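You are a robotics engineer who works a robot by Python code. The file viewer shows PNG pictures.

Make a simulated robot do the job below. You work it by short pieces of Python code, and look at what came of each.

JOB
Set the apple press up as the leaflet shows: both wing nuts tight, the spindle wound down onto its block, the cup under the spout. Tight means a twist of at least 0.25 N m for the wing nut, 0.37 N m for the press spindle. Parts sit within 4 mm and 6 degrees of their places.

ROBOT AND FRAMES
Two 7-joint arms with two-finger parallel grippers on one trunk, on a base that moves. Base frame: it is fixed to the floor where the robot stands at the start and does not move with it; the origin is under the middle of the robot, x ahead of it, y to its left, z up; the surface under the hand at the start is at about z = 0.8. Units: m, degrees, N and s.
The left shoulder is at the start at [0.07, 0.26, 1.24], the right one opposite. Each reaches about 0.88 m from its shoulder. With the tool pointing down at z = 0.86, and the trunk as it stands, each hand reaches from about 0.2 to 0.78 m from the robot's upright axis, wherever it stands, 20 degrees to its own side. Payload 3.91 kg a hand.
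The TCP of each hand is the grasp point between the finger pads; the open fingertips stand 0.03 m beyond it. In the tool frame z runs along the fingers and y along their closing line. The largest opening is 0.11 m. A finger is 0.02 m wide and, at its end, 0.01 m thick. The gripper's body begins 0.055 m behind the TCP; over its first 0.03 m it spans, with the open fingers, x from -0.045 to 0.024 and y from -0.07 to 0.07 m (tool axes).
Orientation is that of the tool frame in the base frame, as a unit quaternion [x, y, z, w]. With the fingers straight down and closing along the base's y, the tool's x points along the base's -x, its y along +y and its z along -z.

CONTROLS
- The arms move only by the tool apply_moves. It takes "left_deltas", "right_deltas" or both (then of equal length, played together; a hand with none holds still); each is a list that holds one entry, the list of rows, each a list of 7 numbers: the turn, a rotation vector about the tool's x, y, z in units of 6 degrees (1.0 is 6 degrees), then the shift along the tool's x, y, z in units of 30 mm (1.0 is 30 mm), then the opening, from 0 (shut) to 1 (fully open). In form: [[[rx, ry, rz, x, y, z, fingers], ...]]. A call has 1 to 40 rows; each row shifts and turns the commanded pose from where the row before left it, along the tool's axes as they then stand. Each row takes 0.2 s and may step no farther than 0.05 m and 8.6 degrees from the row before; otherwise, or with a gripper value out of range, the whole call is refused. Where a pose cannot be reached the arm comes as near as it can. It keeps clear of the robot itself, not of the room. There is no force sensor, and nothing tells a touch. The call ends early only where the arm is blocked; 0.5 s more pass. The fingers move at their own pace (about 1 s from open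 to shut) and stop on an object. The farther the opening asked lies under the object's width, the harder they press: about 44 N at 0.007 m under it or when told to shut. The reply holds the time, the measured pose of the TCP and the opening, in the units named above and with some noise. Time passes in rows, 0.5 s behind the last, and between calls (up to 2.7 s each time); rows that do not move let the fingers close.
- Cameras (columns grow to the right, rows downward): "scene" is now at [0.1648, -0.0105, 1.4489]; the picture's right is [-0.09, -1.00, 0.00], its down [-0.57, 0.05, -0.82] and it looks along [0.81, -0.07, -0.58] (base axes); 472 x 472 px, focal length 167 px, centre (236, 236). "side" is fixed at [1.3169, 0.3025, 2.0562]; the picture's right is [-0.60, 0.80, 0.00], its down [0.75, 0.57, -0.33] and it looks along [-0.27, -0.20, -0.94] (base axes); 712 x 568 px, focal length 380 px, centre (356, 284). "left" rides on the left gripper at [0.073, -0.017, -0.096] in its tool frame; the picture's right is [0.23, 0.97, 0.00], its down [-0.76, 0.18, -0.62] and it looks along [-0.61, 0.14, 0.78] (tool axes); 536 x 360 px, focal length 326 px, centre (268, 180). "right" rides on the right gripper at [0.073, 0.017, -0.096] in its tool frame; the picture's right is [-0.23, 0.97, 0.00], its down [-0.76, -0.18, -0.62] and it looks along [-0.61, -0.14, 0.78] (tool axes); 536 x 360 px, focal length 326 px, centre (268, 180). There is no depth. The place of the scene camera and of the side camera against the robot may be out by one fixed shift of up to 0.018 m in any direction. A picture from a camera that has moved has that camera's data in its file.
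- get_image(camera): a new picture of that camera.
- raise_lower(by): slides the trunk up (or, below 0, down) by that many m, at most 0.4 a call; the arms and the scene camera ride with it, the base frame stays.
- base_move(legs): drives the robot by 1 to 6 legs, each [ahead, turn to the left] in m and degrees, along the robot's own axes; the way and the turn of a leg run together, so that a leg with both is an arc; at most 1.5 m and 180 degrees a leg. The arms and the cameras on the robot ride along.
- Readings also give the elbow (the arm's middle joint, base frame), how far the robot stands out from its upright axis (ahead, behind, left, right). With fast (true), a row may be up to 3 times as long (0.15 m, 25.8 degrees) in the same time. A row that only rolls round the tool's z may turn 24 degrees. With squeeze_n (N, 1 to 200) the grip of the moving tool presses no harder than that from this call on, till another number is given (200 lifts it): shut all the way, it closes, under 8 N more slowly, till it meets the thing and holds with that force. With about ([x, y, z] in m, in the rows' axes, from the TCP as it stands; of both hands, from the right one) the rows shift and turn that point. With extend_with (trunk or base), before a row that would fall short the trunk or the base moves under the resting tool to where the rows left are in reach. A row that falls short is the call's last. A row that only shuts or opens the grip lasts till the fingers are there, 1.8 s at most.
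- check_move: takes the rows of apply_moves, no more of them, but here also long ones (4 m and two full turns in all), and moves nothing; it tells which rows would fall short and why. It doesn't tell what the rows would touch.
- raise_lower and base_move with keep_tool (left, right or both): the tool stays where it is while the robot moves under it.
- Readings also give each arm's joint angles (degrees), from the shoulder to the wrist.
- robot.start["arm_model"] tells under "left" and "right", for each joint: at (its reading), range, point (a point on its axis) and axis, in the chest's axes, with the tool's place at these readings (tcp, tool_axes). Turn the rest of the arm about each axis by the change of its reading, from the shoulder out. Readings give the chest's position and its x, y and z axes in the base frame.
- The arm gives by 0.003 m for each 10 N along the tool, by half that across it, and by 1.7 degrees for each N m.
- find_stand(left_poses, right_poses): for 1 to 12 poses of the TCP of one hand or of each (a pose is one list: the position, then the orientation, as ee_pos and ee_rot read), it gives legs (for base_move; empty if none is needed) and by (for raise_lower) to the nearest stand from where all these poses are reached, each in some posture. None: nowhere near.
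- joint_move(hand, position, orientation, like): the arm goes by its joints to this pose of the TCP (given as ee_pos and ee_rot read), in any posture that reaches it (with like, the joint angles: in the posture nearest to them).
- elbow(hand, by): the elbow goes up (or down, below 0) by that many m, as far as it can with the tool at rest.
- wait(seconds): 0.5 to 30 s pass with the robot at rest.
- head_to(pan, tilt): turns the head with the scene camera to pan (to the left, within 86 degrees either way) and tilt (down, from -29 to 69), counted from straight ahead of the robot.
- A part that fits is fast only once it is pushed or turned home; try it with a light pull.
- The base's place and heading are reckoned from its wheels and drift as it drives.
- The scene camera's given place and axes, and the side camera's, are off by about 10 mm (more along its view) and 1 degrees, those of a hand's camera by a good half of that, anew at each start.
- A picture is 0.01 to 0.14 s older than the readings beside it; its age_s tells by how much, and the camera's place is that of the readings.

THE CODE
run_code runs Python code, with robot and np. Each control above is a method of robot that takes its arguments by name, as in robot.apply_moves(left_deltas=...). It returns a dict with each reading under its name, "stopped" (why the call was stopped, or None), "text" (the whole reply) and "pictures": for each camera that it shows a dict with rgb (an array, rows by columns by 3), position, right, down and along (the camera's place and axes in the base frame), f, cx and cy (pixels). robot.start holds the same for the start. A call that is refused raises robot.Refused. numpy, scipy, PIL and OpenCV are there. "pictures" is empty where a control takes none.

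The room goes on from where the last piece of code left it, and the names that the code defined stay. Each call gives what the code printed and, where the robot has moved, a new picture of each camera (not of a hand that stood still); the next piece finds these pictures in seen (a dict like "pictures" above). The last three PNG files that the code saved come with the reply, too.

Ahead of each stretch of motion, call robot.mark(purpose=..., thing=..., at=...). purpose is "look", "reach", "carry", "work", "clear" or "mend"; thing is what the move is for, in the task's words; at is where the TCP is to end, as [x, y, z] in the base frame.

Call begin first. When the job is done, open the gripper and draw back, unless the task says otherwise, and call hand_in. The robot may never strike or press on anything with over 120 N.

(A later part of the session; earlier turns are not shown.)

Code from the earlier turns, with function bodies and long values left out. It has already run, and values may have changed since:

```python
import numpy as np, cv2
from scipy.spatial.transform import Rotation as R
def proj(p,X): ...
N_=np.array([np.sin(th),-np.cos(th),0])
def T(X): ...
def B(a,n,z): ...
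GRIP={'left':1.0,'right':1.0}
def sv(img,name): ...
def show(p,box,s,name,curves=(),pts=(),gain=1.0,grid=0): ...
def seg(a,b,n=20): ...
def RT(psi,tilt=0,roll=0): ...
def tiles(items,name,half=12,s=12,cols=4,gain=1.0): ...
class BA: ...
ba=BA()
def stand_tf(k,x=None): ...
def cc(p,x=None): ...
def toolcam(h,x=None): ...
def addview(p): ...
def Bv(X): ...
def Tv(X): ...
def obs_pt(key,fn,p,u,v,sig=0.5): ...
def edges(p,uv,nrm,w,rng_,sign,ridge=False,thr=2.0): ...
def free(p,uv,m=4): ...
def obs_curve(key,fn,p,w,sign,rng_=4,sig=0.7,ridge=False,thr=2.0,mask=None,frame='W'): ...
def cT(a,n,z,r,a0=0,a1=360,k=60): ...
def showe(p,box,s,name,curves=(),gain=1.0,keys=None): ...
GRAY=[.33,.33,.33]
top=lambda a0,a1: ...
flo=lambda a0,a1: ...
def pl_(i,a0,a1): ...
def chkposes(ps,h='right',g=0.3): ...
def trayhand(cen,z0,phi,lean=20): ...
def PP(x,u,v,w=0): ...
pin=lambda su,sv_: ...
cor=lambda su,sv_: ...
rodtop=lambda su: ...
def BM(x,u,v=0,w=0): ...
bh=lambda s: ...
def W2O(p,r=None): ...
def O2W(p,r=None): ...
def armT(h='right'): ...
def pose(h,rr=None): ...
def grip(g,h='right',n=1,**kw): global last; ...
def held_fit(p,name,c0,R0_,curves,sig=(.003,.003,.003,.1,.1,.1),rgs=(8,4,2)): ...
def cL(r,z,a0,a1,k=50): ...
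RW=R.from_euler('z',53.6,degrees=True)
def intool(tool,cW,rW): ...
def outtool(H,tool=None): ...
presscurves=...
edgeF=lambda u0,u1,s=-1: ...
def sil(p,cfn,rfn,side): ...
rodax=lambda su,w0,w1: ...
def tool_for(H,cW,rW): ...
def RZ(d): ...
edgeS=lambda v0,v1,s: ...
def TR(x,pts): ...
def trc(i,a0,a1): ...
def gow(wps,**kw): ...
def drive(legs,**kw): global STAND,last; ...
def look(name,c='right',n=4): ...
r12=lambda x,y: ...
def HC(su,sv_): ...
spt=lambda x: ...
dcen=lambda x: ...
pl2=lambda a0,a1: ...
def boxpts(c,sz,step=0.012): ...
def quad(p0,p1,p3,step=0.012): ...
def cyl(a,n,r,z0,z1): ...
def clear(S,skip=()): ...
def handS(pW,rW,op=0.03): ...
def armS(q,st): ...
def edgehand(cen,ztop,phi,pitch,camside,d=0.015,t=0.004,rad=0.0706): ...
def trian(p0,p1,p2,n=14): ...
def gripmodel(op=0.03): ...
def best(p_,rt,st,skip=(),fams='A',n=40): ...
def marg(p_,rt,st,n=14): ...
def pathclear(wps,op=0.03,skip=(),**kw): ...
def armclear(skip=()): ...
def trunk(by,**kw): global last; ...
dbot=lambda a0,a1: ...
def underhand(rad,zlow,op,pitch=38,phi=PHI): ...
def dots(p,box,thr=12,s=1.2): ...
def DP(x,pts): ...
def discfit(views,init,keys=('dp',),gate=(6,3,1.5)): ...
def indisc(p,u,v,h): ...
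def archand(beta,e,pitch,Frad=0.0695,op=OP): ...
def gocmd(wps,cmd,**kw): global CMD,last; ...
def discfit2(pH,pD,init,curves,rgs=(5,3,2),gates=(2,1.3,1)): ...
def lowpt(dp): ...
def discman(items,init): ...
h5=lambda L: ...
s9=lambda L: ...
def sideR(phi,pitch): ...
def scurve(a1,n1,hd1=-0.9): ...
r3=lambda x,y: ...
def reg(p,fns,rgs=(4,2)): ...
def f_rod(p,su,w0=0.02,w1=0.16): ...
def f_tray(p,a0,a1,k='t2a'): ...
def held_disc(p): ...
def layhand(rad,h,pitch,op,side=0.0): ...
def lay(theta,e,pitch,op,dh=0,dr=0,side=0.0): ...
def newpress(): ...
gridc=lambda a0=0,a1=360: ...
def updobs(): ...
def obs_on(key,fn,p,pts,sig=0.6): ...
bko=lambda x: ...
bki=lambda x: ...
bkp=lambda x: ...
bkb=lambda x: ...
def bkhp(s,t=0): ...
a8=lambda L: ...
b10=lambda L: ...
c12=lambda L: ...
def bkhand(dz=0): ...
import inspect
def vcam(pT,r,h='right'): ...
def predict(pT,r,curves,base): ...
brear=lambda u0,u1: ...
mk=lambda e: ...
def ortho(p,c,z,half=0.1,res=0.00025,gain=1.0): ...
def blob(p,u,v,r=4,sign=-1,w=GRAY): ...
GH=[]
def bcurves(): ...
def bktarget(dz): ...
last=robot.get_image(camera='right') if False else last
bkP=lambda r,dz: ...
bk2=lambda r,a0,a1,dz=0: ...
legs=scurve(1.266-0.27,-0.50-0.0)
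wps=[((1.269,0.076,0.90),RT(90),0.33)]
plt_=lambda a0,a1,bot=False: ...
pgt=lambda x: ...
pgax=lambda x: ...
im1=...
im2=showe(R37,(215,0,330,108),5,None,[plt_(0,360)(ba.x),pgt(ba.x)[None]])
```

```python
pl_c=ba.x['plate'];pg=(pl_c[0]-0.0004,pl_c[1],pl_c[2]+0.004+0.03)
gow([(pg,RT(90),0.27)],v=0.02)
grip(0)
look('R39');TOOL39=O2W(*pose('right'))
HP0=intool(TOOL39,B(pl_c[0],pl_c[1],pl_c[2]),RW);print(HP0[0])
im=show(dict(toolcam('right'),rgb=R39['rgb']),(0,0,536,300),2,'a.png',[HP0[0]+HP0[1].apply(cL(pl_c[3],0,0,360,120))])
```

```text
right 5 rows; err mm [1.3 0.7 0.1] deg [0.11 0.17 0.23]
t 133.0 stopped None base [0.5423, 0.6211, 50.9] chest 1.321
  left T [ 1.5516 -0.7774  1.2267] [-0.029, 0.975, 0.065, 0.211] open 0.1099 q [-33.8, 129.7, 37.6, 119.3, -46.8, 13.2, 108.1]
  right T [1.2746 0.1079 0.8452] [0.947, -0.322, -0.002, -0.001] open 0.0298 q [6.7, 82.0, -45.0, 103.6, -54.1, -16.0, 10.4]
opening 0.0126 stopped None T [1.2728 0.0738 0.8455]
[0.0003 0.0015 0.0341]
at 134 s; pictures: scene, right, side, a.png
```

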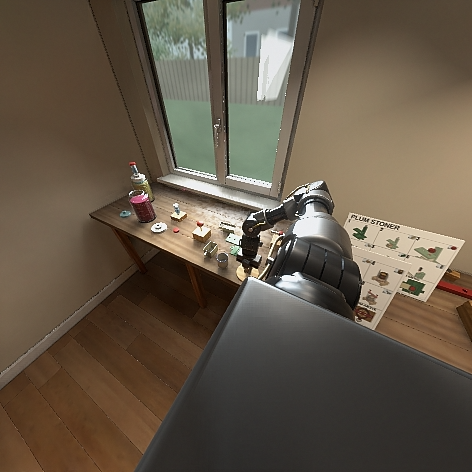

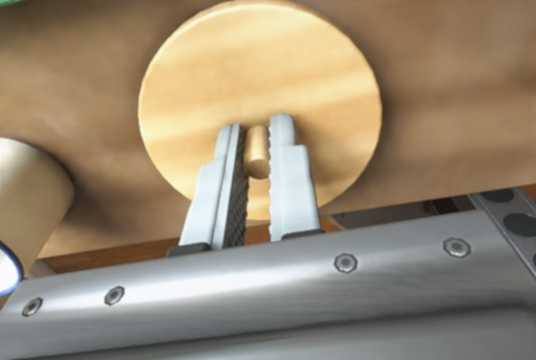

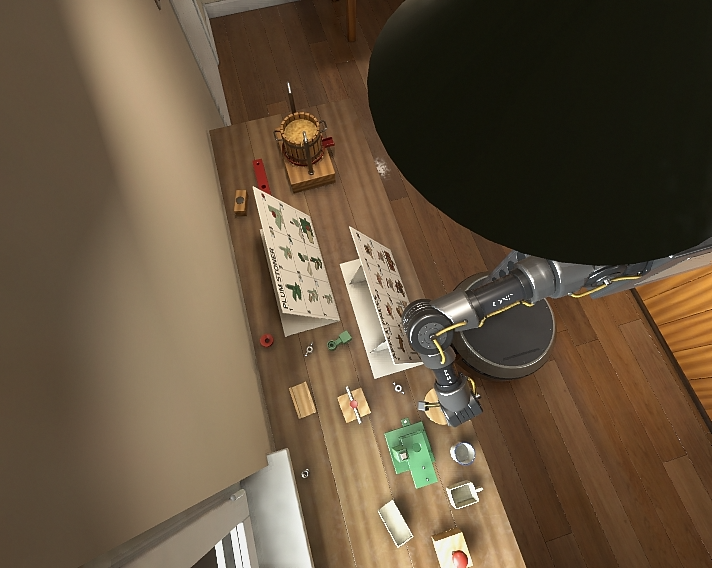

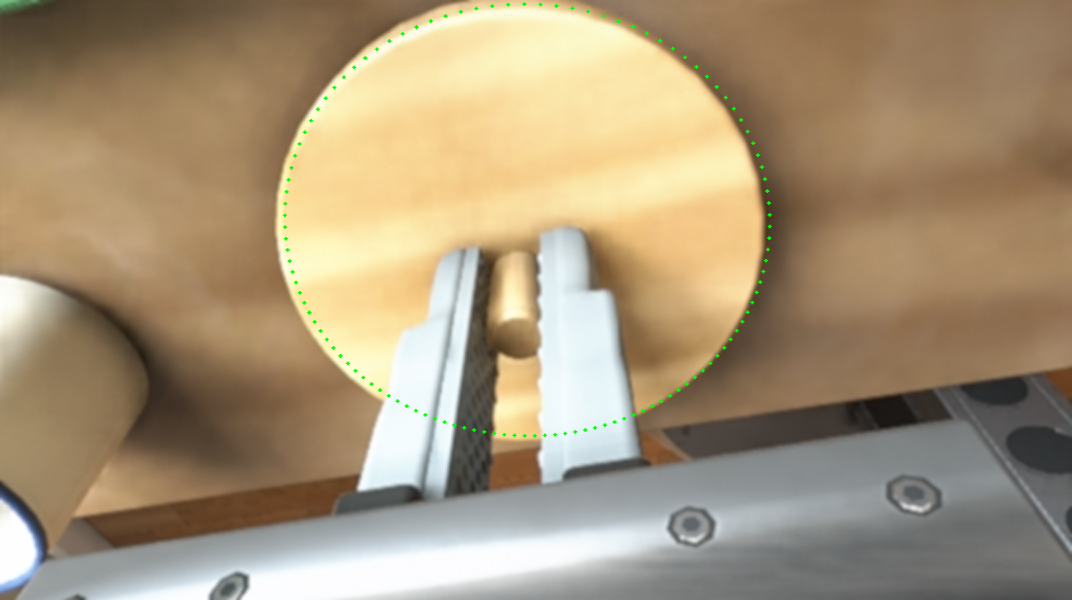

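```python
def mg(pT,r,st): 
    m,q=marg(B(*pT),r,st,n=8);return (round(float(m)),None if q is None else int(q[6]))
for ch in(1.32,1.2):
  for st in[(0.05,-0.32),(0.12,-0.32),(0.12,-0.35),(0.2,-0.33)]:
    s=(*st,-0.9,ch)
    print(ch,st,'plate',mg((0.2475,0.247,1.16),RT(90),s),mg((0.2475,0.247,1.01),RT(90),s),'blk',mg((0.375,0.538,0.835),RT(-15),s),mg((0.375,0.538,0.835),RT(165),s),mg((0.375,0.538,0.84),RT(75,30),s),mg((0.375,0.538,0.84),RT(75,-30),s),'beam',mg((0.328,0.436,0.832),RT(0),s),mg((0.328,0.436,0.832),RT(180),s),mg((0.2475,0.247,1.13),RT(0),s),mg((0.2475,0.247,1.13),RT(180),s))
print(RT(90,30).apply([0,0,1])@N_)
print({k:v for k,v in last.items() if 'stands' in k or 'out' in k})
```

```text
1.32 (0.05, -0.32) plate (10, 24) (14, 21) blk (-1, None) (-1, None) (-1, None) (-1, None) beam (29, 66) (27, -115) (10, 114) (10, -65)
1.32 (0.12, -0.32) plate (6, 15) (10, 11) blk (-1, None) (-1, None) (41, 0) (-1, None) beam (37, 70) (31, -115) (6, 104) (6, -75)
1.32 (0.12, -0.35) plate (12, 9) (16, 7) blk (-1, None) (-1, None) (34, -8) (-1, None) beam (45, 73) (41, -110) (12, 100) (12, -79)
1.32 (0.2, -0.33) plate (5, 1) (11, -3) blk (16, 92) (11, -90) (44, -7) (-1, None) beam (56, 83) (56, -95) (6, 91) (3, -95)
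1.2 (0.05, -0.32) plate (10, 18) (10, 24) blk (-1, None) (6, 166) (13, -24) (-1, None) beam (25, 76) (13, -110) (13, 110) (11, -69)
1.2 (0.12, -0.32) plate (4, 10) (6, 14) blk (23, 67) (-1, None) (22, -6) (-1, None) beam (37, 79) (44, -94) (7, 102) (4, -77)
1.2 (0.12, -0.35) plate (6, 3) (12, 10) blk (4, 89) (5, 154) (25, -11) (-1, None) beam (40, 77) (45, -98) (7, 96) (5, -84)
1.2 (0.2, -0.33) plate (-1, None) (6, 1) blk (20, 102) (21, -90) (46, 8) (-1, None) beam (40, 76) (40, -99) (-1, None) (-1, None)
0.5
{"right joints allow a turn about the tool's z of": [160.0, -180.0], 'stands out': [0.578, 0.284, 0.622, 0.699]}
at 134 s; pictures: none, as the robot has not moved
```

```python
robot.mark(purpose='carry',thing='round plate',at=[float(v) for v in W2O(B(0.2475,0.247,1.0125))])
x,y,h=last['robot x, y, heading'];s0=T(O2W([x,y,0]));pn=T(O2W(pose('right')[0]))
wps=[((pn[0],pn[1],0.93),RT(90),0),((s0[0]+0.25,s0[1]+0.645,1.16),RT(90),0)];print(pathclear(wps))
gow(wps,v=0.04,rnd=0.04)
look('R40')
legs=scurve(0.12,-0.35);print(legs)
HP,im=held_fit(R40,'hp',HP0[0],HP0[1],[(cL(pl_c[3],0,-185,5,80),[1,0,-0.5],0)][:0]+[(cL(pl_c[3],0,0,185,80),[1,0,-0.5],0),(cL(pl_c[3],-0.0125,-140,-40,40),[1,0,-0.5],0)],sig=(.002,.002,.001,.03,.03,.001),rgs=(5,3,2));sv(im,'a.png');print(HP[0])
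```

```text
[(0.033, 'table'), (0.051, 'stoner'), (0.088, 'apple'), (0.117, 'wn2')]
right 10 rows; err mm [-1.8 -1.8 -0.7] deg [0.16 0.19 0.22]
t 136.3 stopped None base [0.5423, 0.6211, 50.9] chest 1.321
  left T [ 1.5514 -0.7774  1.2268] [-0.029, 0.975, 0.065, 0.211] open 0.1099 q [-33.8, 129.7, 37.6, 119.3, -46.8, 13.2, 108.1]
  right T [1.2541 0.1812 1.1588] [0.947, -0.322, -0.002, -0.001] open 0.0126 q [17.3, 122.0, -36.0, 112.5, -63.6, 22.4, 11.3]
[[-0.4522, 21.23], [-0.4522, -20.73]]
rms {'hp0@R40': 0.2, 'hp1@R40': 0.7}
hp [ 0.0001 -0.0015 -0.0018  0.0028  0.0012 -0.    ] +- [0.0001 0.0002 0.0003 0.0078 0.0118 0.001 ]
[0.0004 0.     0.0323]
at 136 s; pictures: scene, right, side, a.png
```

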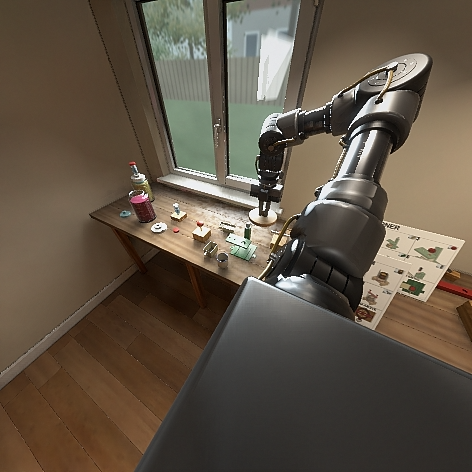

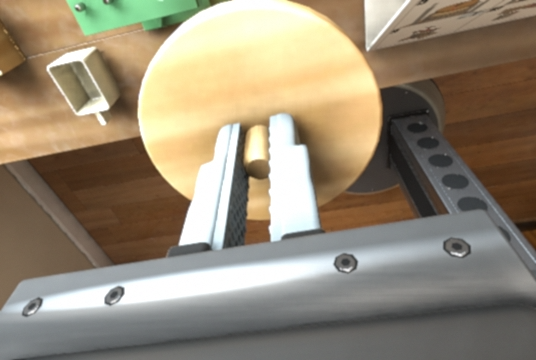

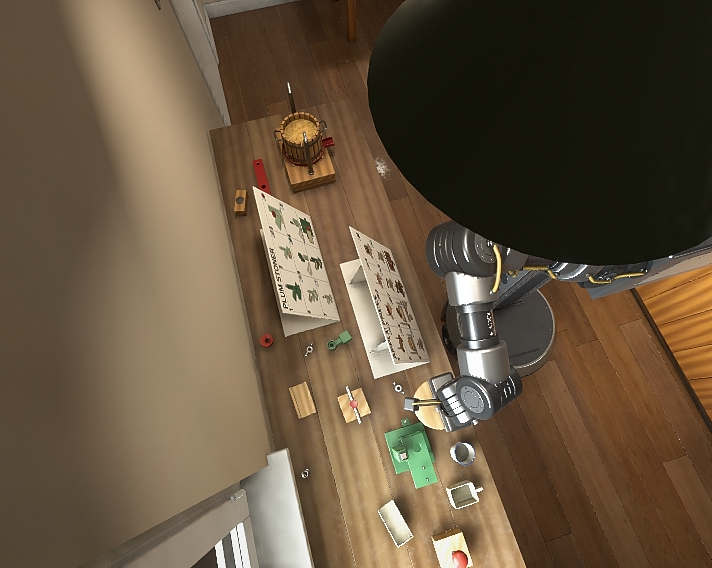

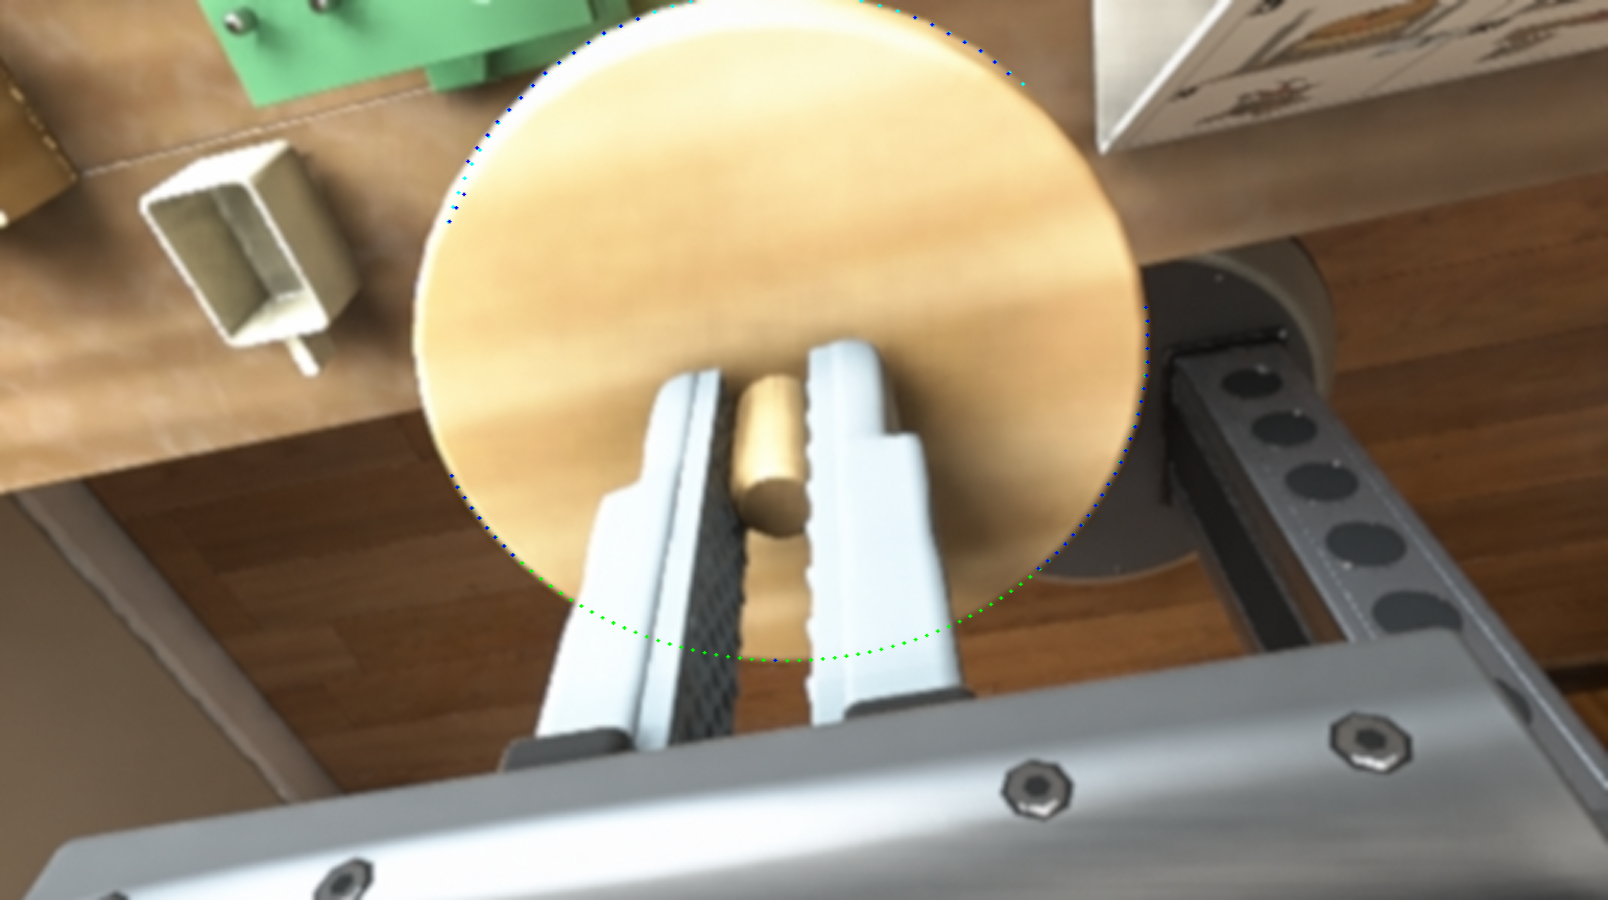

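```python
drive(legs)
look('R41');look('D41','side')
print(T(O2W(pose('right')[0])))
showe(R41,(0,0,536,300),2,'a.png',[bk2(0.0689,0,360)(ba.x),bk2(0.0604,0,360)(ba.x),rodax(1,0,0.2154)(ba.x),rodax(-1,0,0.2154)(ba.x),presscurves(ba.x)[0]])
```

```text
stand 8 at [ 0.1175 -0.3471] heading -0.5 stopped None t 141.8
[0.3696 0.2943 1.1589]
at 142 s; pictures: scene, right, left, side, a.png
```

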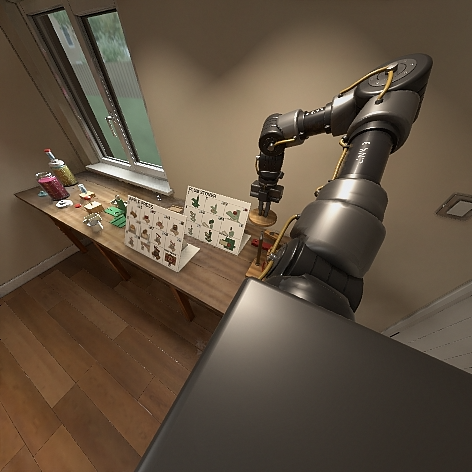

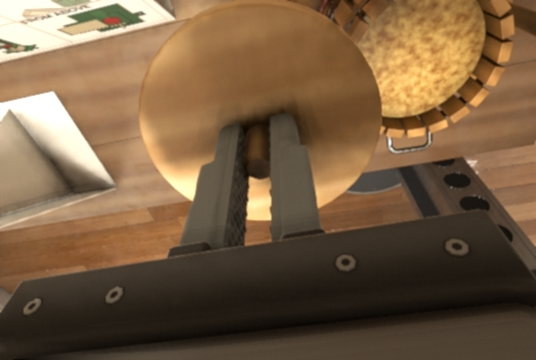

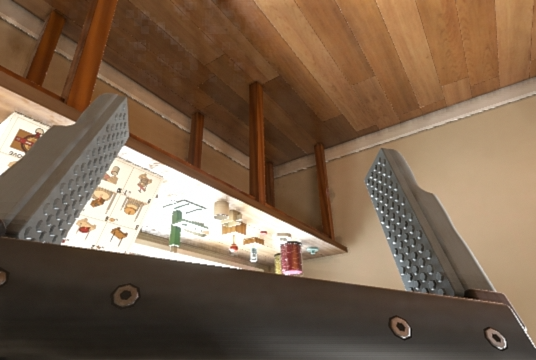

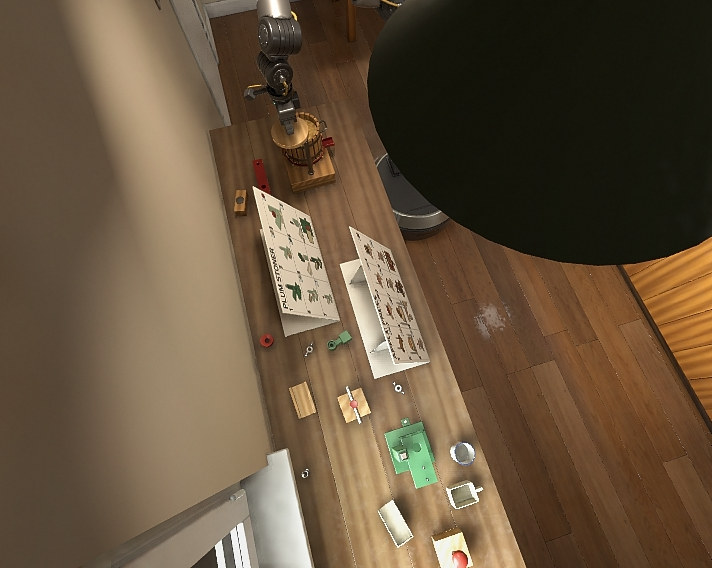

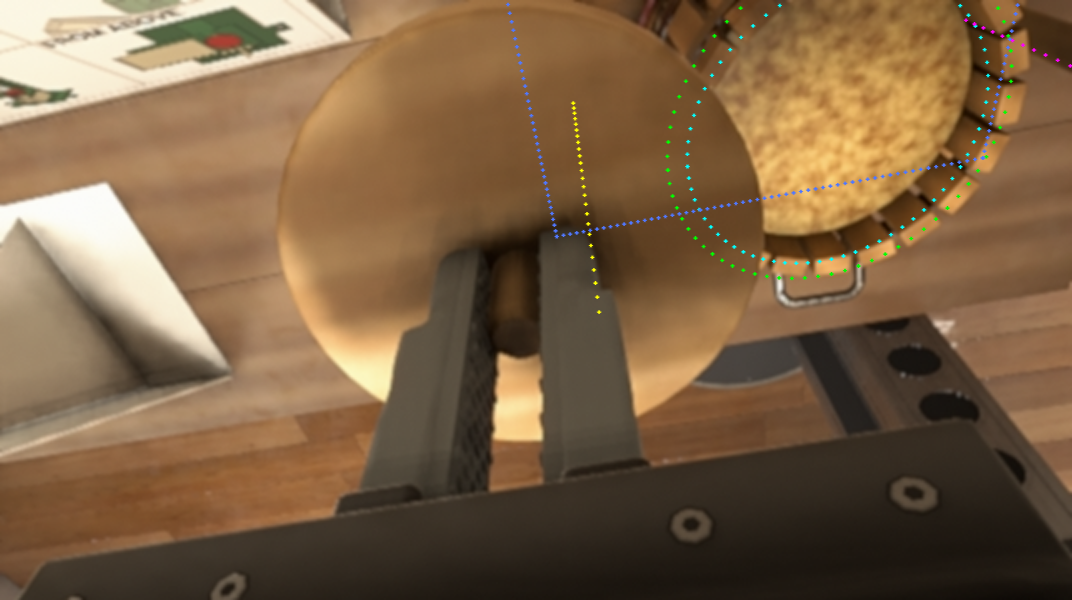

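```python
def notplate(e):
    hull=cv2.convexHull(proj(toolcam('right'),np.vstack([HP[0]+HP[1].apply(cL(pl_c[3],z,0,360,60)) for z in(0,-0.0125)])).astype(np.float32))
    return np.array([cv2.pointPolygonTest(hull,(float(a),float(b)),True)<-4 for a,b in e])
obs_on('bk2o0',lambda x:PP(x,*(cL(0.0689,x['bk2'][2],0,360,720)+[*x['bk2'][:2],0]).T),R41,[(415,137),(440,131),(462,119),(483,102),(499,82),(509,57),(514,30)],1.0)
reg(R41,[],rgs=());ba.obs.pop('bk2o0@R41')
reg(R41,[lambda rg:obs_curve('bk2o',bk2(0.0689,-185,-95),R41,[1,0,-0.8],0,rg,mask=notplate),lambda rg:obs_curve('bk2i',bk2(0.0604,-200,-95),R41,GRAY,0,rg,mask=notplate),
  lambda rg:obs_curve('pk0',pl_(0,0.47,0.56),R41,GRAY,1,rg,ridge=True,thr=0.4,mask=notplate),lambda rg:obs_curve('pk0b',pl_(0,0.02,0.10),R41,GRAY,1,rg,ridge=True,thr=0.4,mask=notplate)],rgs=(3,2))
print(T(O2W(pose('right')[0])))
showe(R41,(0,0,536,180),2.5,'a.png',[bk2(0.0689,0,360)(ba.x),bk2(0.0604,0,360)(ba.x),rodax(-1,0,0.2154)(ba.x),ba.x['lfc'][None],pl_(0,0.02,0.56)(ba.x)],gain=1.3)
```

```text
{'bk2o0@R41': 0.6}
st8 [-0.0074 -0.0067  0.0266] +- [0.0092 0.0022 0.0155]
vR41 [-0.  0. -0. -0. -0. -0.] +- [0.0004 0.0004 0.0004 0.001  0.001  0.001 ]
none pk0@R41
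none pk0@R41
{'bk2o@R41': 0.3, 'bk2i@R41': 0.3, 'pk0b@R41': 0.5}
st8 [-0.0025 -0.0092  0.0174] +- [0.0016 0.0008 0.0025]
vR41 [-0.     -0.      0.     -0.     -0.0001 -0.    ] +- [0.0004 0.0004 0.0004 0.001  0.001  0.001 ]
[0.3752 0.2947 1.1589]
at 142 s; pictures: a.png
```

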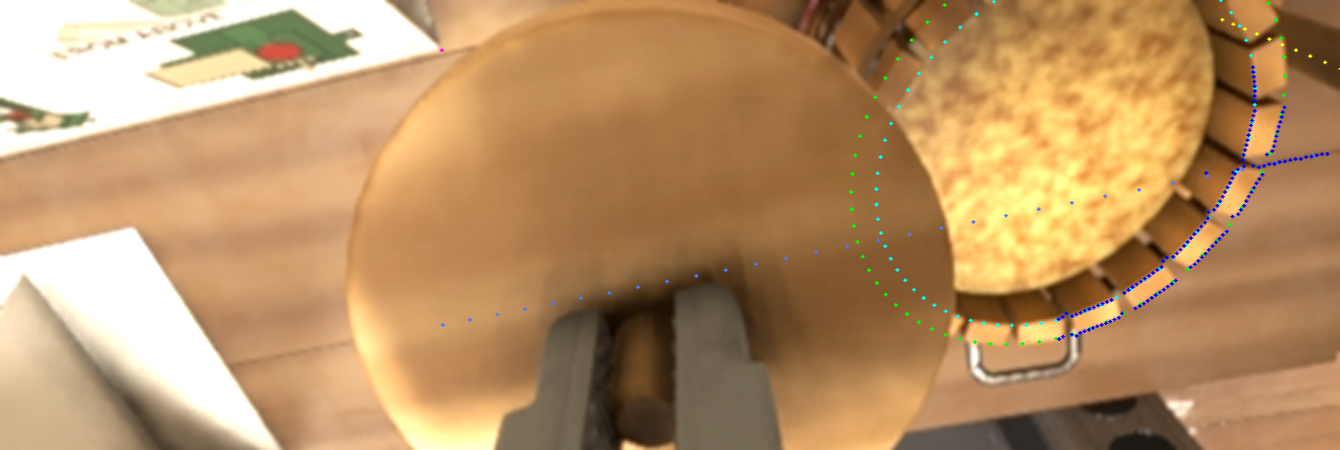

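```python
def pltarget(ztop,uv=(0.0011,0.0007)):
    c_=PP(ba.x,*uv,0);return (c_[0]+0.0,c_[1]-0.0004,ztop+0.033)
pa=pltarget(1.125);pb=pltarget(0.9888+0.0125+0.010)
wps=[(pa,RT(90),0),(pb,RT(90),0,0.03)];print(pathclear(wps))
gow(wps,v=0.035,rnd=0.02)
look('R42')
print(outtool(HP))
showe(R42,(0,0,536,300),2.5,'a.png',[bk2(0.0689,0,360)(ba.x),bk2(0.0604,0,360)(ba.x),rodax(1,0,0.2154)(ba.x),rodax(-1,0,0.2154)(ba.x),presscurves(ba.x)[0]])
```

```text
[(0.049, 'rods'), (0.147, 'board'), (0.21, 'plum'), (0.21, 'wall')]
right 9 rows; err mm [0.6 2.6 0.9] deg [0.14 0.01 0.2 ]
t 144.2 stopped None base [0.1158, -0.1741, 51.8] chest 1.3215
  left T [ 0.6528 -0.6565  1.2266] [-0.035, 0.975, 0.067, 0.21] open 0.1099 q [-33.8, 129.7, 37.6, 119.2, -46.7, 13.2, 108.1]
  right T [0.2434 0.2571 1.0444] [0.948, -0.319, 0.0, 0.0] open 0.0126 q [41.6, 123.1, -79.0, 130.4, -50.3, -0.2, 8.7]
(array([0.251 , 0.2466, 1.0129]), array([-0.242 , -0.2108, -0.0697]))
at 144 s; pictures: scene, right, side, a.png
```

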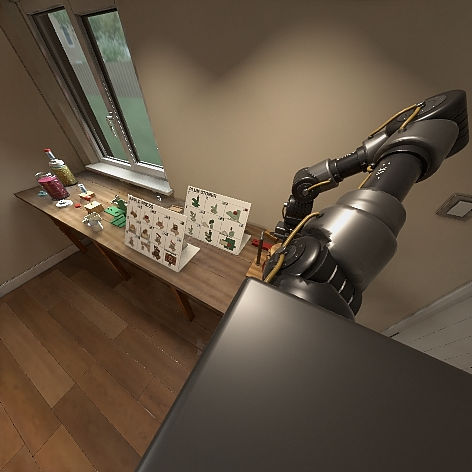

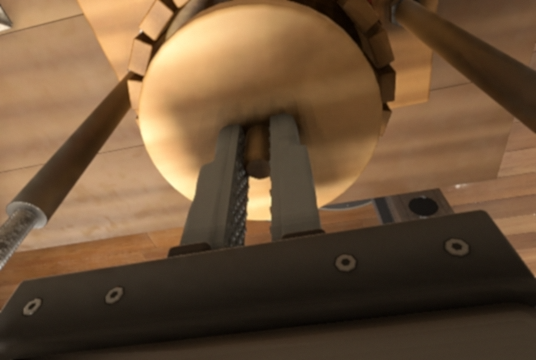

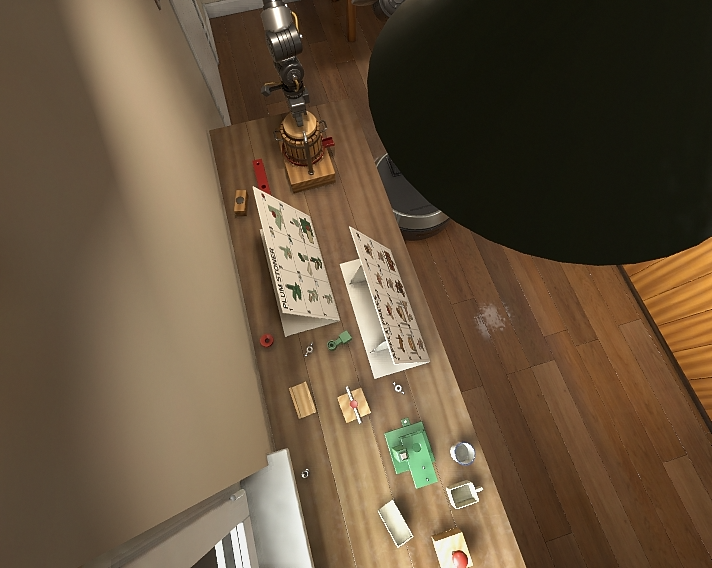

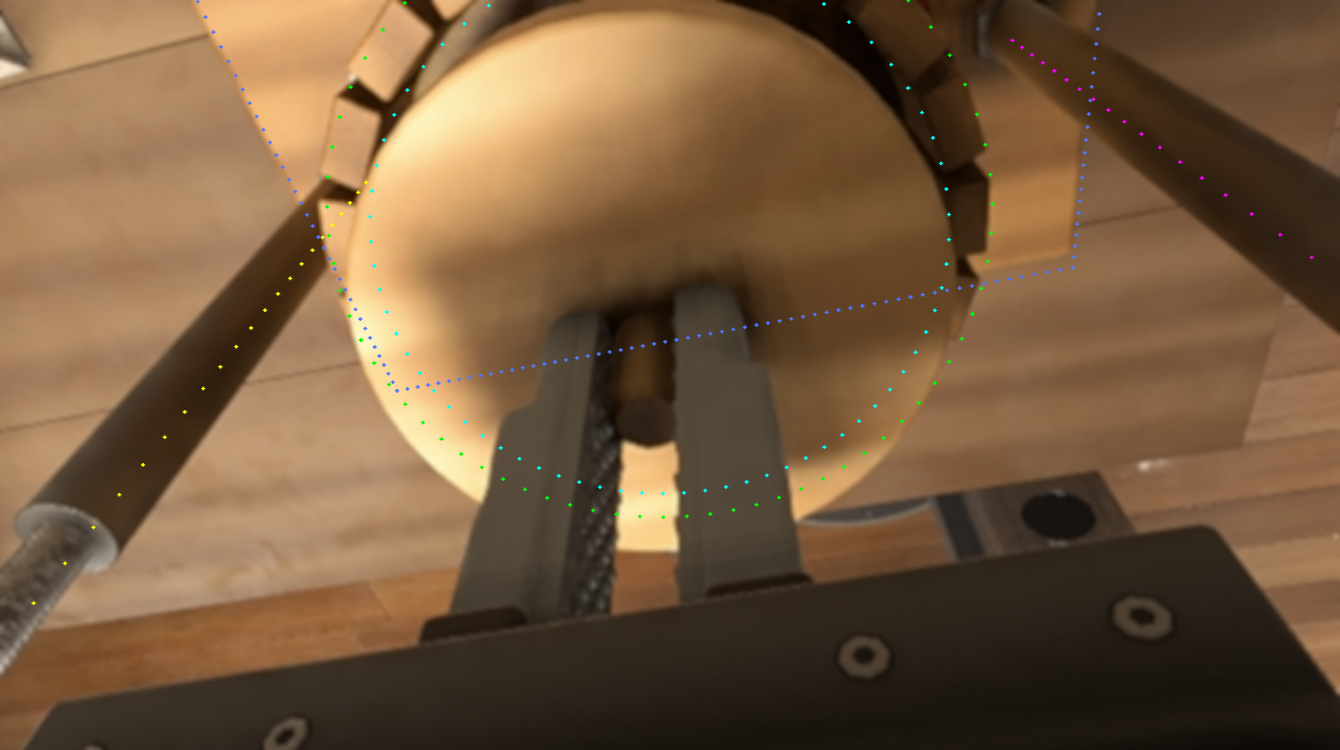

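```python
def toolof(p):
    """tool pose (world) from the corrected camera of view p"""
    c_=cc(p);tc=toolcam(p['cam']);Mw=np.array([c_['right'],c_['down'],c_['along']]).T;Mt=np.array([tc['right'],tc['down'],tc['along']]).T
    r=R.from_matrix(Mw@Mt.T);return c_['position']-r.apply(tc['position']),r
def f_rodm(p,su,w0,w1,mask=None,thr=1.0): return lambda rg:[obs_curve(f'rod{su}{sd_}',sil(p,rodax(su,w0,w1),lambda x:x['rr'][0],sd_),p,GRAY,0,rg,mask=mask,thr=thr) for sd_ in(-1,1)]
bfr=lambda u0,u1:(lambda x:PP(x,np.linspace(u0,u1,20),-x['pdim'][2]));bsd=lambda su,v0,v1:(lambda x:PP(x,su*x['pdim'][1],np.linspace(v0,v1,20)))
ba.add('vR42',np.zeros(6),[.003]*3+[.004]*3)
obs_pt('cor',cor(-1,-1),R42,1072/2.5,252/2.5,0.7)
def fit42(keys):
    ks=[k for k in ba.obs if k.endswith(('@R41','@R42'))];ba.solve(keys,ks,verbose=True)
fit42(['vR42'])
for rg in(6,3,2):
    f_rodm(R42,1,0.09,0.17,notplate)(rg);f_rodm(R42,-1,0.03,0.12,notplate)(rg)
    obs_curve('bs+',bsd(1,-0.01,0.04),R42,[1,0,-1],0,rg,thr=1);obs_curve('bs-',bsd(-1,-0.08,-0.03),R42,[1,0,-1],0,rg,thr=1)
    obs_curve('pk1',pl_(1,0.41,0.47),R42,GRAY,1,rg,ridge=True,thr=0.4);obs_curve('pk0',pl_(0,0.42,0.52),R42,GRAY,1,rg,ridge=True,thr=0.4);obs_curve('pk0b',pl_(0,0.04,0.09),R42,GRAY,1,rg,ridge=True,thr=0.4)
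    fit42(['st8','vR41','vR42'])
ba.p('st8','vR42')
print(outtool(HP,toolof(R42)))
showe(R42,(0,0,536,300),2.5,'a.png',[bk2(0.0689,0,360)(ba.x),bk2(0.0604,0,360)(ba.x),rodax(1,0,0.2154)(ba.x),rodax(-1,0,0.2154)(ba.x),presscurves(ba.x)[0]],gain=1.3)
```

```text
rms {'bk2o@R41': 0.3, 'bk2i@R41': 0.3, 'pk0b@R41': 0.5, 'cor@R42': 0.2}
rms {'bk2o@R41': 0.3, 'bk2i@R41': 0.3, 'pk0b@R41': 0.5, 'cor@R42': 3.0, 'rod1-1@R42': 0.2, 'rod11@R42': 0.2, 'rod-1-1@R42': 0.8, 'rod-11@R42': 0.9, 'bs+@R42': 1.7, 'bs-@R42': 1.6, 'pk1@R42': 1.3, 'pk0@R42': 3.5, 'pk0b@R42': 1.2}
rms {'bk2o@R41': 0.3, 'bk2i@R41': 0.3, 'pk0b@R41': 0.5, 'cor@R42': 3.1, 'rod1-1@R42': 0.1, 'rod11@R42': 0.1, 'rod-1-1@R42': 0.8, 'rod-11@R42': 0.9, 'bs+@R42': 0.5, 'bs-@R42': 0.9, 'pk1@R42': 0.3, 'pk0@R42': 1.2, 'pk0b@R42': 0.9}
rms {'bk2o@R41': 0.3, 'bk2i@R41': 0.3, 'pk0b@R41': 0.5, 'cor@R42': 3.1, 'rod1-1@R42': 0.2, 'rod11@R42': 0.1, 'rod-1-1@R42': 0.8, 'rod-11@R42': 0.9, 'bs+@R42': 0.6, 'bs-@R42': 0.8, 'pk1@R42': 0.4, 'pk0@R42': 0.9, 'pk0b@R42': 0.9}
st8 [-0.0021 -0.0094  0.0169] +- [0.0014 0.0007 0.0022]
vR42 [-0.001   0.0034  0.0021  0.0065  0.0049  0.0058] +- [0.0008 0.0006 0.0004 0.001  0.0018 0.0017]
(array([0.252 , 0.2449, 1.0106]), array([-0.3357,  0.3421, -0.1139]))
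at 144 s; pictures: a.png
```

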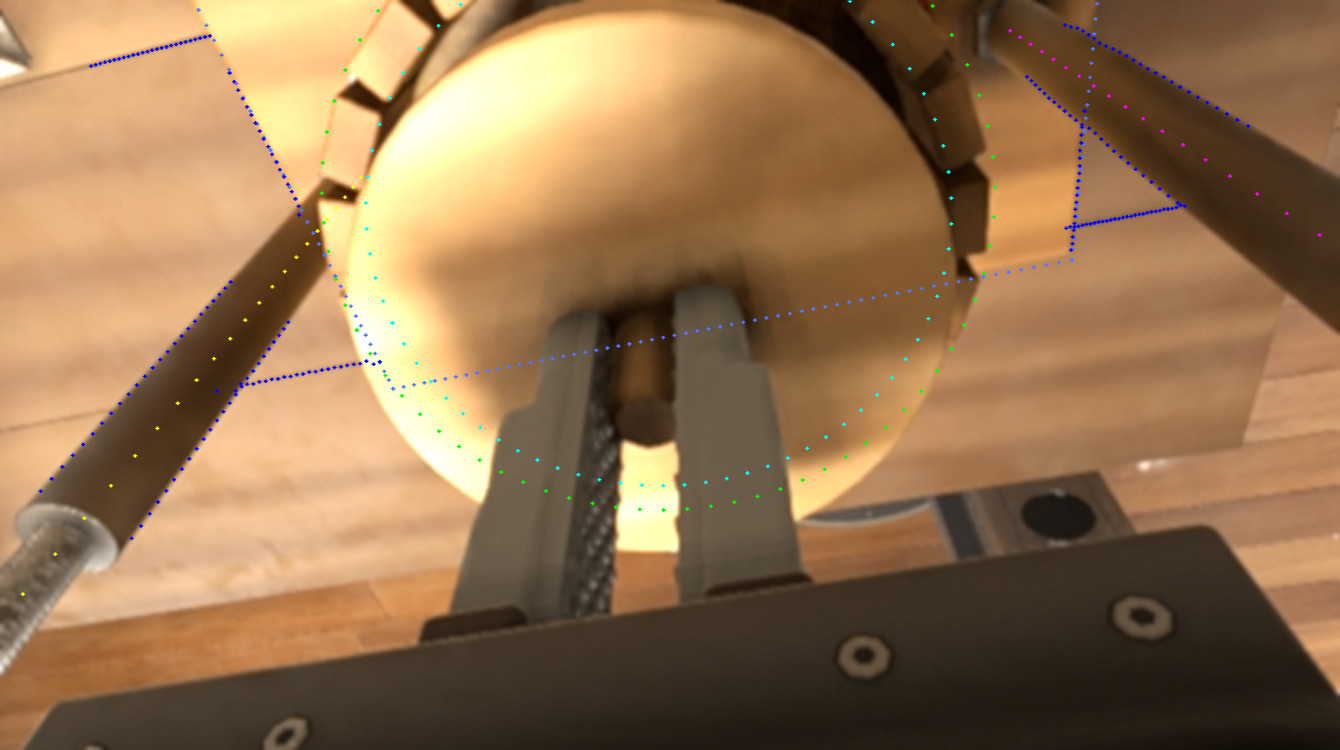

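```python
print([k for k in ba.obs if k.endswith(('@R27','@R26','@D27','@R24','@R25'))])
ba.add('bdv',[0.0,0.084],[.005,.005])   # board centre offset and half width, front to back
bfr=lambda u0,u1:(lambda x:PP(x,np.linspace(u0,u1,20),x['bdv'][0]-x['bdv'][1]));brear=lambda u0,u1:(lambda x:PP(x,np.linspace(u0,u1,25),x['bdv'][0]+x['bdv'][1]))
ba.x['bdv'][0]=0.003
ba.obs.pop('cor@R42')
for rg in(3,2):
    obs_curve('brear',brear(-0.12,0.0),R33,GRAY,0,rg,mask=mk,thr=0.5)
    obs_curve('brear',brear(-0.02,0.06),R34,GRAY,0,rg,mask=lambda e:e[:,1]<86,thr=0.5)
    obs_curve('bfr',bfr(-0.13,-0.105),R42,[1,0,-1],0,rg,thr=0.5)
    obs_curve('bfr',bfr(0.085,0.115),R36,[1,0,-1],0,rg,thr=0.5);obs_curve('bs+',bsd(1,-0.07,0.03),R36,[1,0,-1],0,rg,thr=0.5)
    ks=[k for k in ba.obs if k.endswith(('@R33','@R34','@R36','@R41','@R42'))]
    ba.solve(['bdv'],ks,verbose=False)
ba.p('bdv')
for k in ks:
    if k.startswith(('brear','bfr','bs')): print(k,np.round(np.mean(ba.obs[k](ba.x)),2),len(ba.obs[k](ba.x)))
im=showe(R27,(0,0,536,300),2,'a.png',[bfr(-0.13,0.13)(ba.x),brear(-0.13,0.13)(ba.x),rodax(1,0,0.2154)(ba.x),trc(2,0,360)(ba.x)])
im=showe(R36,(200,0,400,140),5,'b.png',[bfr(-0.13,0.13)(ba.x),bsd(1,-0.08,0.08)(ba.x),rodax(1,0,0.2154)(ba.x),trc(2,0,360)(ba.x),cT(*PP(ba.x,0.1083,0)[:2],0.868,0.012,0,360,30)])
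```

```text
['lfc@R24', 'lfc@R27', 'pk0@R27', 'rod1-1@R27', 'rod11@R27', 't2a@R27', 'grid@R27', 'bs+@R27', 'bs+b@R27', 'bfront@R27']
bdv [0.0022 0.0844] +- [0.0001 0.0001]
bs+@R42 0.41 19
bs-@R42 0.76 19
brear@R33 -0.94 18
brear@R34 0.52 16
bfr@R42 -0.46 20
bfr@R36 1.49 10
bs+@R36 1.03 17
at 144 s; pictures: a.png, b.png
```

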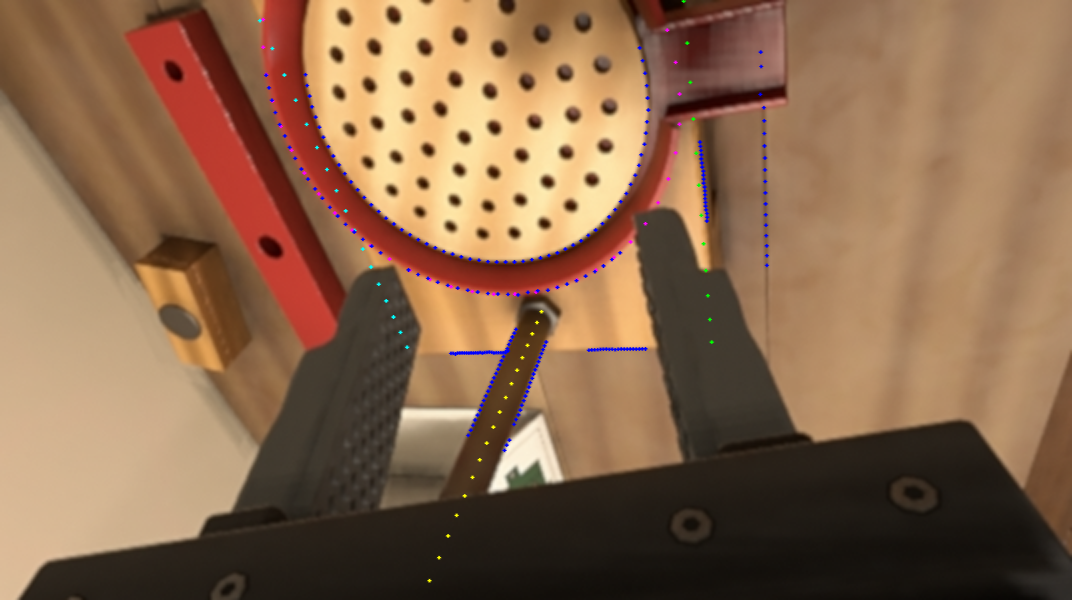

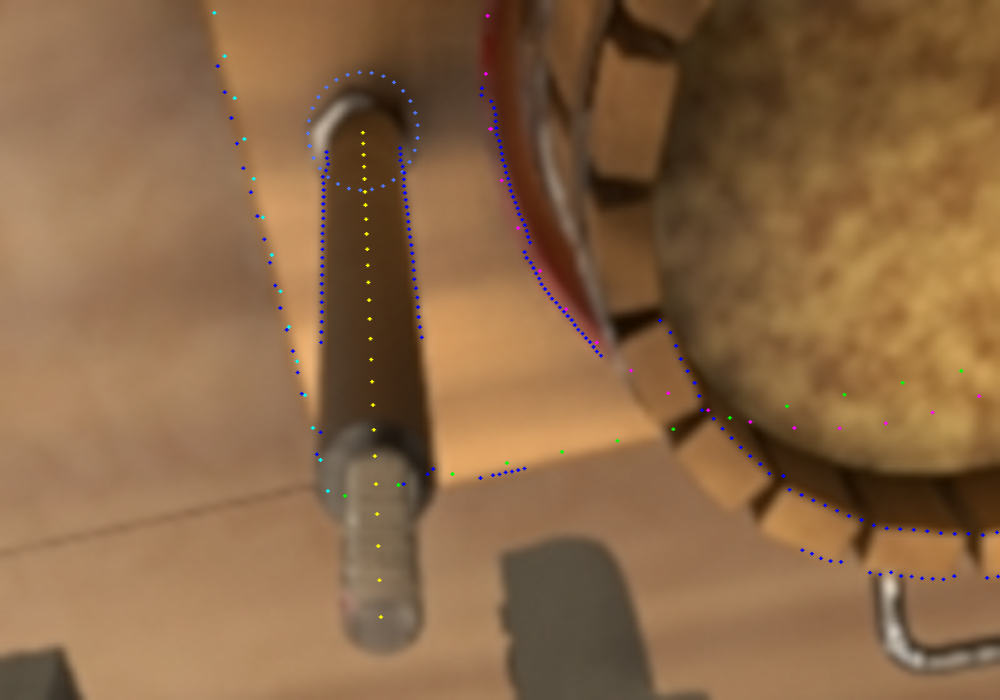

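```python
ba.add('bdv',[0.0,0.084],[.0002,.001])
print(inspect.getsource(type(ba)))
```

```text
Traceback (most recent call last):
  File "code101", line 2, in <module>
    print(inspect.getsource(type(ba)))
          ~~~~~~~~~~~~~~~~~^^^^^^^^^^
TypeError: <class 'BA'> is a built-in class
at 144 s; pictures: none, as the robot has not moved
```

```python
VS=['R27','R33','R34','R36','R41','R42']
for v in VS: ba.add('v'+v,np.zeros(6),[.001]*3+[.0025]*3)
ba.add('press',ba.x['press'].copy(),[.005,.005,.03,.0005])
ba.add('bk2',[0,0,0.1208,0],[.004,.004,.001,.05])
# holes as landmarks that are free
for i,X in enumerate(GH):
    ba.add(f'GH{i}',X[:2],[.005,.005]);fn=(lambda i:(lambda x:np.array([*x[f'GH{i}'],x['press'][3]+x['grid'][2]])))(i)
    u,v=blob(R27,*uv27[i],r=6) if 'uv27' in globals() else (None,None)
```

```text
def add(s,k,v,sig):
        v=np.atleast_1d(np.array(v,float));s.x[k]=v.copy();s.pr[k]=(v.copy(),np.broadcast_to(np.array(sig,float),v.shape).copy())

at 144 s; pictures: none, as the robot has not moved
```

```python
for i,X in enumerate(GH):
    fn=(lambda i:(lambda x:np.array([*x[f'GH{i}'],x['press'][3]+x['grid'][2]])))(i)
    u,v=blob(R27,*proj(cc(R27),Bv(X[None]))[0],r=6);obs_pt(f'gh{i+1}',fn,R27,u,v,0.5)
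    u,v=blob(R33,*proj(cc(R33),Bv(X[None]))[0],r=3.5);obs_pt(f'gh{i+1}',fn,R33,u,v,0.4)
ba.obs.pop('bs+@R36');obs_curve('bs+',bsd(1,-0.05,0.03),R36,[1,0,-1],0,3,thr=0.5);obs_curve('bfr',bfr(0.075,0.103),R36,[1,0,-1],0,3,thr=0.5)
obs_curve('pk0',pl_(0,0.40,0.56),R36,GRAY,1,4,ridge=True,thr=0.3)
obs_pt('rt+',rodtop(1),R36,276.3,123,0.7)
keys=['press','tray2','grid','bk2','beam','bdv','st4','st6','st8']+['v'+v for v in VS]+[f'GH{i}' for i in range(4)]
ks=[k for k in ba.obs if k.split('@')[-1] in VS]
ba.solve(keys,ks);ba.p(*keys[:15])
print(outtool(HP,toolof(R42)),PP(ba.x,*ba.x['bk2'][:2]))
```

```text
rms {'lfc@R27': 2.0, 'pk0@R27': 0.9, 'rod1-1@R27': 0.5, 'rod11@R27': 0.1, 't2a@R27': 0.3, 'grid@R27': 0.2, 'bs+@R27': 0.1, 'bs+b@R27': 0.2, 'bfront@R27': 0.9, 'bh-@R33': 1.1, 't2a@R33': 0.5, 'pk2@R33': 0.2, 'gh1@R33': 0.1, 'gh2@R33': 0.2, 'gh3@R33': 0.1, 'gh4@R33': 0.2, 'bh-@R34': 0.4, 't2a@R34': 0.6, 'pk2@R34': 0.2, 'rod1-1@R36': 0.2, 'rod11@R36': 0.4, 't2a@R36': 0.8, 'bk2o@R36': 0.2, 'bk2i@R36': 0.3, 'bk2o@R41': 0.3, 'bk2i@R41': 0.3, 'pk0b@R41': 0.5, 'rod1-1@R42': 0.3, 'rod11@R42': 0.3, 'rod-1-1@R42': 0.4, 'rod-11@R42': 0.5, 'bs+@R42': 0.5, 'bs-@R42': 0.2, 'pk1@R42': 0.1, 'pk0@R42': 0.5, 'pk0b@R42': 0.1, 'brear@R33': 1.0, 'brear@R34': 0.6, 'bfr@R42': 0.2, 'bfr@R36': 0.2, 'gh1@R27': 0.1, 'gh2@R27': 0.2, 'gh3@R27': 0.1, 'gh4@R27': 0.2, 'bs+@R36': 0.9, 'pk0@R36': 0.2, 'rt+@R36': 1.0}
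press [0.2479 0.2487 0.0023 0.8679] +- [0.0012 0.0002 0.0014 0.0004]
tray2 [-0.0002 -0.0007  0.0001] +- [0.0002 0.0003 0.0487]
grid [0.0011 0.0007 0.0118] +- [0.0005 0.0004 0.0006]
bk2 [0.0021 0.0001 0.1207 0.    ] +- [0.0005 0.0006 0.0009 0.05  ]
beam [0.3282 0.4364 0.0217 0.8227] +- [0.0012 0.0007 0.0048 0.001 ]
bdv [0.0004 0.0846] +- [0.0002 0.0002]
st4 [-0.0058  0.0013  0.0103] +- [0.0012 0.0005 0.0012]
st6 [-0.0067 -0.0092  0.0163] +- [0.0021 0.0009 0.0023]
st8 [-0.0032 -0.0104  0.0171] +- [0.0021 0.0009 0.0023]
vR27 [-0.0014 -0.0003  0.0013  0.0006  0.0006 -0.0016] +- [0.0007 0.0008 0.0007 0.002  0.0018 0.0017]
vR33 [-0.0003  0.     -0.0005 -0.      0.0002  0.0017] +- [0.0008 0.0009 0.0009 0.0019 0.0018 0.0022]
vR34 [-0.0001  0.0017 -0.0005 -0.0014  0.0031 -0.0002] +- [0.0007 0.0008 0.0009 0.0022 0.0019 0.0022]
vR36 [-0.0007 -0.0005 -0.      0.0062  0.0018  0.0024] +- [0.0008 0.0007 0.0008 0.0015 0.0017 0.0019]
vR41 [-0.0002 -0.0005  0.0001  0.0007 -0.0007 -0.0007] +- [0.0009 0.0008 0.0009 0.002  0.0022 0.0021]
vR42 [ 0.0002  0.0008 -0.0005  0.0007  0.0006  0.0006] +- [0.0009 0.0007 0.0006 0.0012 0.0017 0.0018]
(array([0.2501, 0.2465, 1.0115]), array([-0.0985, -0.1034, -0.0241])) [0.25   0.2488 0.8679]
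at 144 s; pictures: none, as the robot has not moved
```

```python
def relmove(ds,g=None,rots=None,**kw):
    """ds: shifts in table coordinates from the tool as it stands"""
    p,r=O2W(*pose('right'));p=T(p);rots=rots or [R.identity()]*len(ds)
    return gow([(tuple(p+np.array(d)),q*r,GRIP['right'] if g is None else g) for d,q in zip(ds,rots)],**kw)
updobs()
cur_=outtool(HP,toolof(R42))[0];tg=PP(ba.x,0.0008,0,0);d=tg[:2]-cur_[:2];dz=0.9789-cur_[2]-0.001;print(d,dz)
relmove([(*d,-0.007),(*d,dz)],v=0.008,rnd=0.003)
look('R43');ba.add('vR43',ba.x['vR42'],[.001]*3+[.0025]*3)
def regpress(p,rgs=(4,2),mask=None,r1=(0.11,0.17),r2=(0.05,0.15),extra=(),keys=None):
    for rg in rgs:
        if r1: f_rodm(p,1,*r1,mask)(rg)
        if r2: f_rodm(p,-1,*r2,mask)(rg)
        for f in extra: f(rg)
        ba.solve(keys or ['v'+p['name']],[k for k in ba.obs if k.endswith('@'+p['name'])],verbose=rg==rgs[-1])
    ba.p('v'+p['name'])
regpress(R43,mask=notplate,extra=[lambda rg:obs_curve('pk1',pl_(1,0.41,0.47),R43,GRAY,1,rg,ridge=True,thr=0.4),lambda rg:obs_curve('bs+',bsd(1,0.0,0.05),R43,[1,0,-1],0,rg,thr=1)])
print(outtool(HP,toolof(R43)))
showe(R43,(0,0,536,300),2.5,'a.png',[bk2(0.0689,0,360)(ba.x),bk2(0.0604,0,360)(ba.x),rodax(1,0,0.2154)(ba.x),rodax(-1,0,0.2154)(ba.x)],gain=1.3)
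```

```text
[-0.0014  0.0022] -0.03358604226961792
right 6 rows; err mm [ 0.1 -1.1  0.1] deg [ 0.02  0.11 -0.01]
t 145.7 stopped None base [0.1159, -0.174, 51.8] chest 1.3215
  left T [ 0.653  -0.656   1.2266] [-0.035, 0.975, 0.067, 0.21] open 0.1099 q [-33.8, 129.7, 37.6, 119.2, -46.7, 13.2, 108.1]
  right T [0.241  0.2608 1.0103] [0.948, -0.319, -0.001, -0.001] open 0.0126 q [42.1, 119.5, -85.1, 128.0, -46.4, -4.0, 6.8]
rms {'rod1-1@R43': 0.5, 'rod11@R43': 0.6, 'rod-1-1@R43': 0.4, 'rod-11@R43': 0.4, 'pk1@R43': 0.1, 'bs+@R43': 0.3}
vR43 [-0.0007  0.0003 -0.0012 -0.0009  0.0003  0.0013] +- [0.0004 0.0004 0.0005 0.0012 0.0013 0.0016]
(array([0.2482, 0.2493, 0.9788]), array([ 0.0062, -0.1993, -0.1089]))
at 146 s; pictures: scene, right, side, a.png
```

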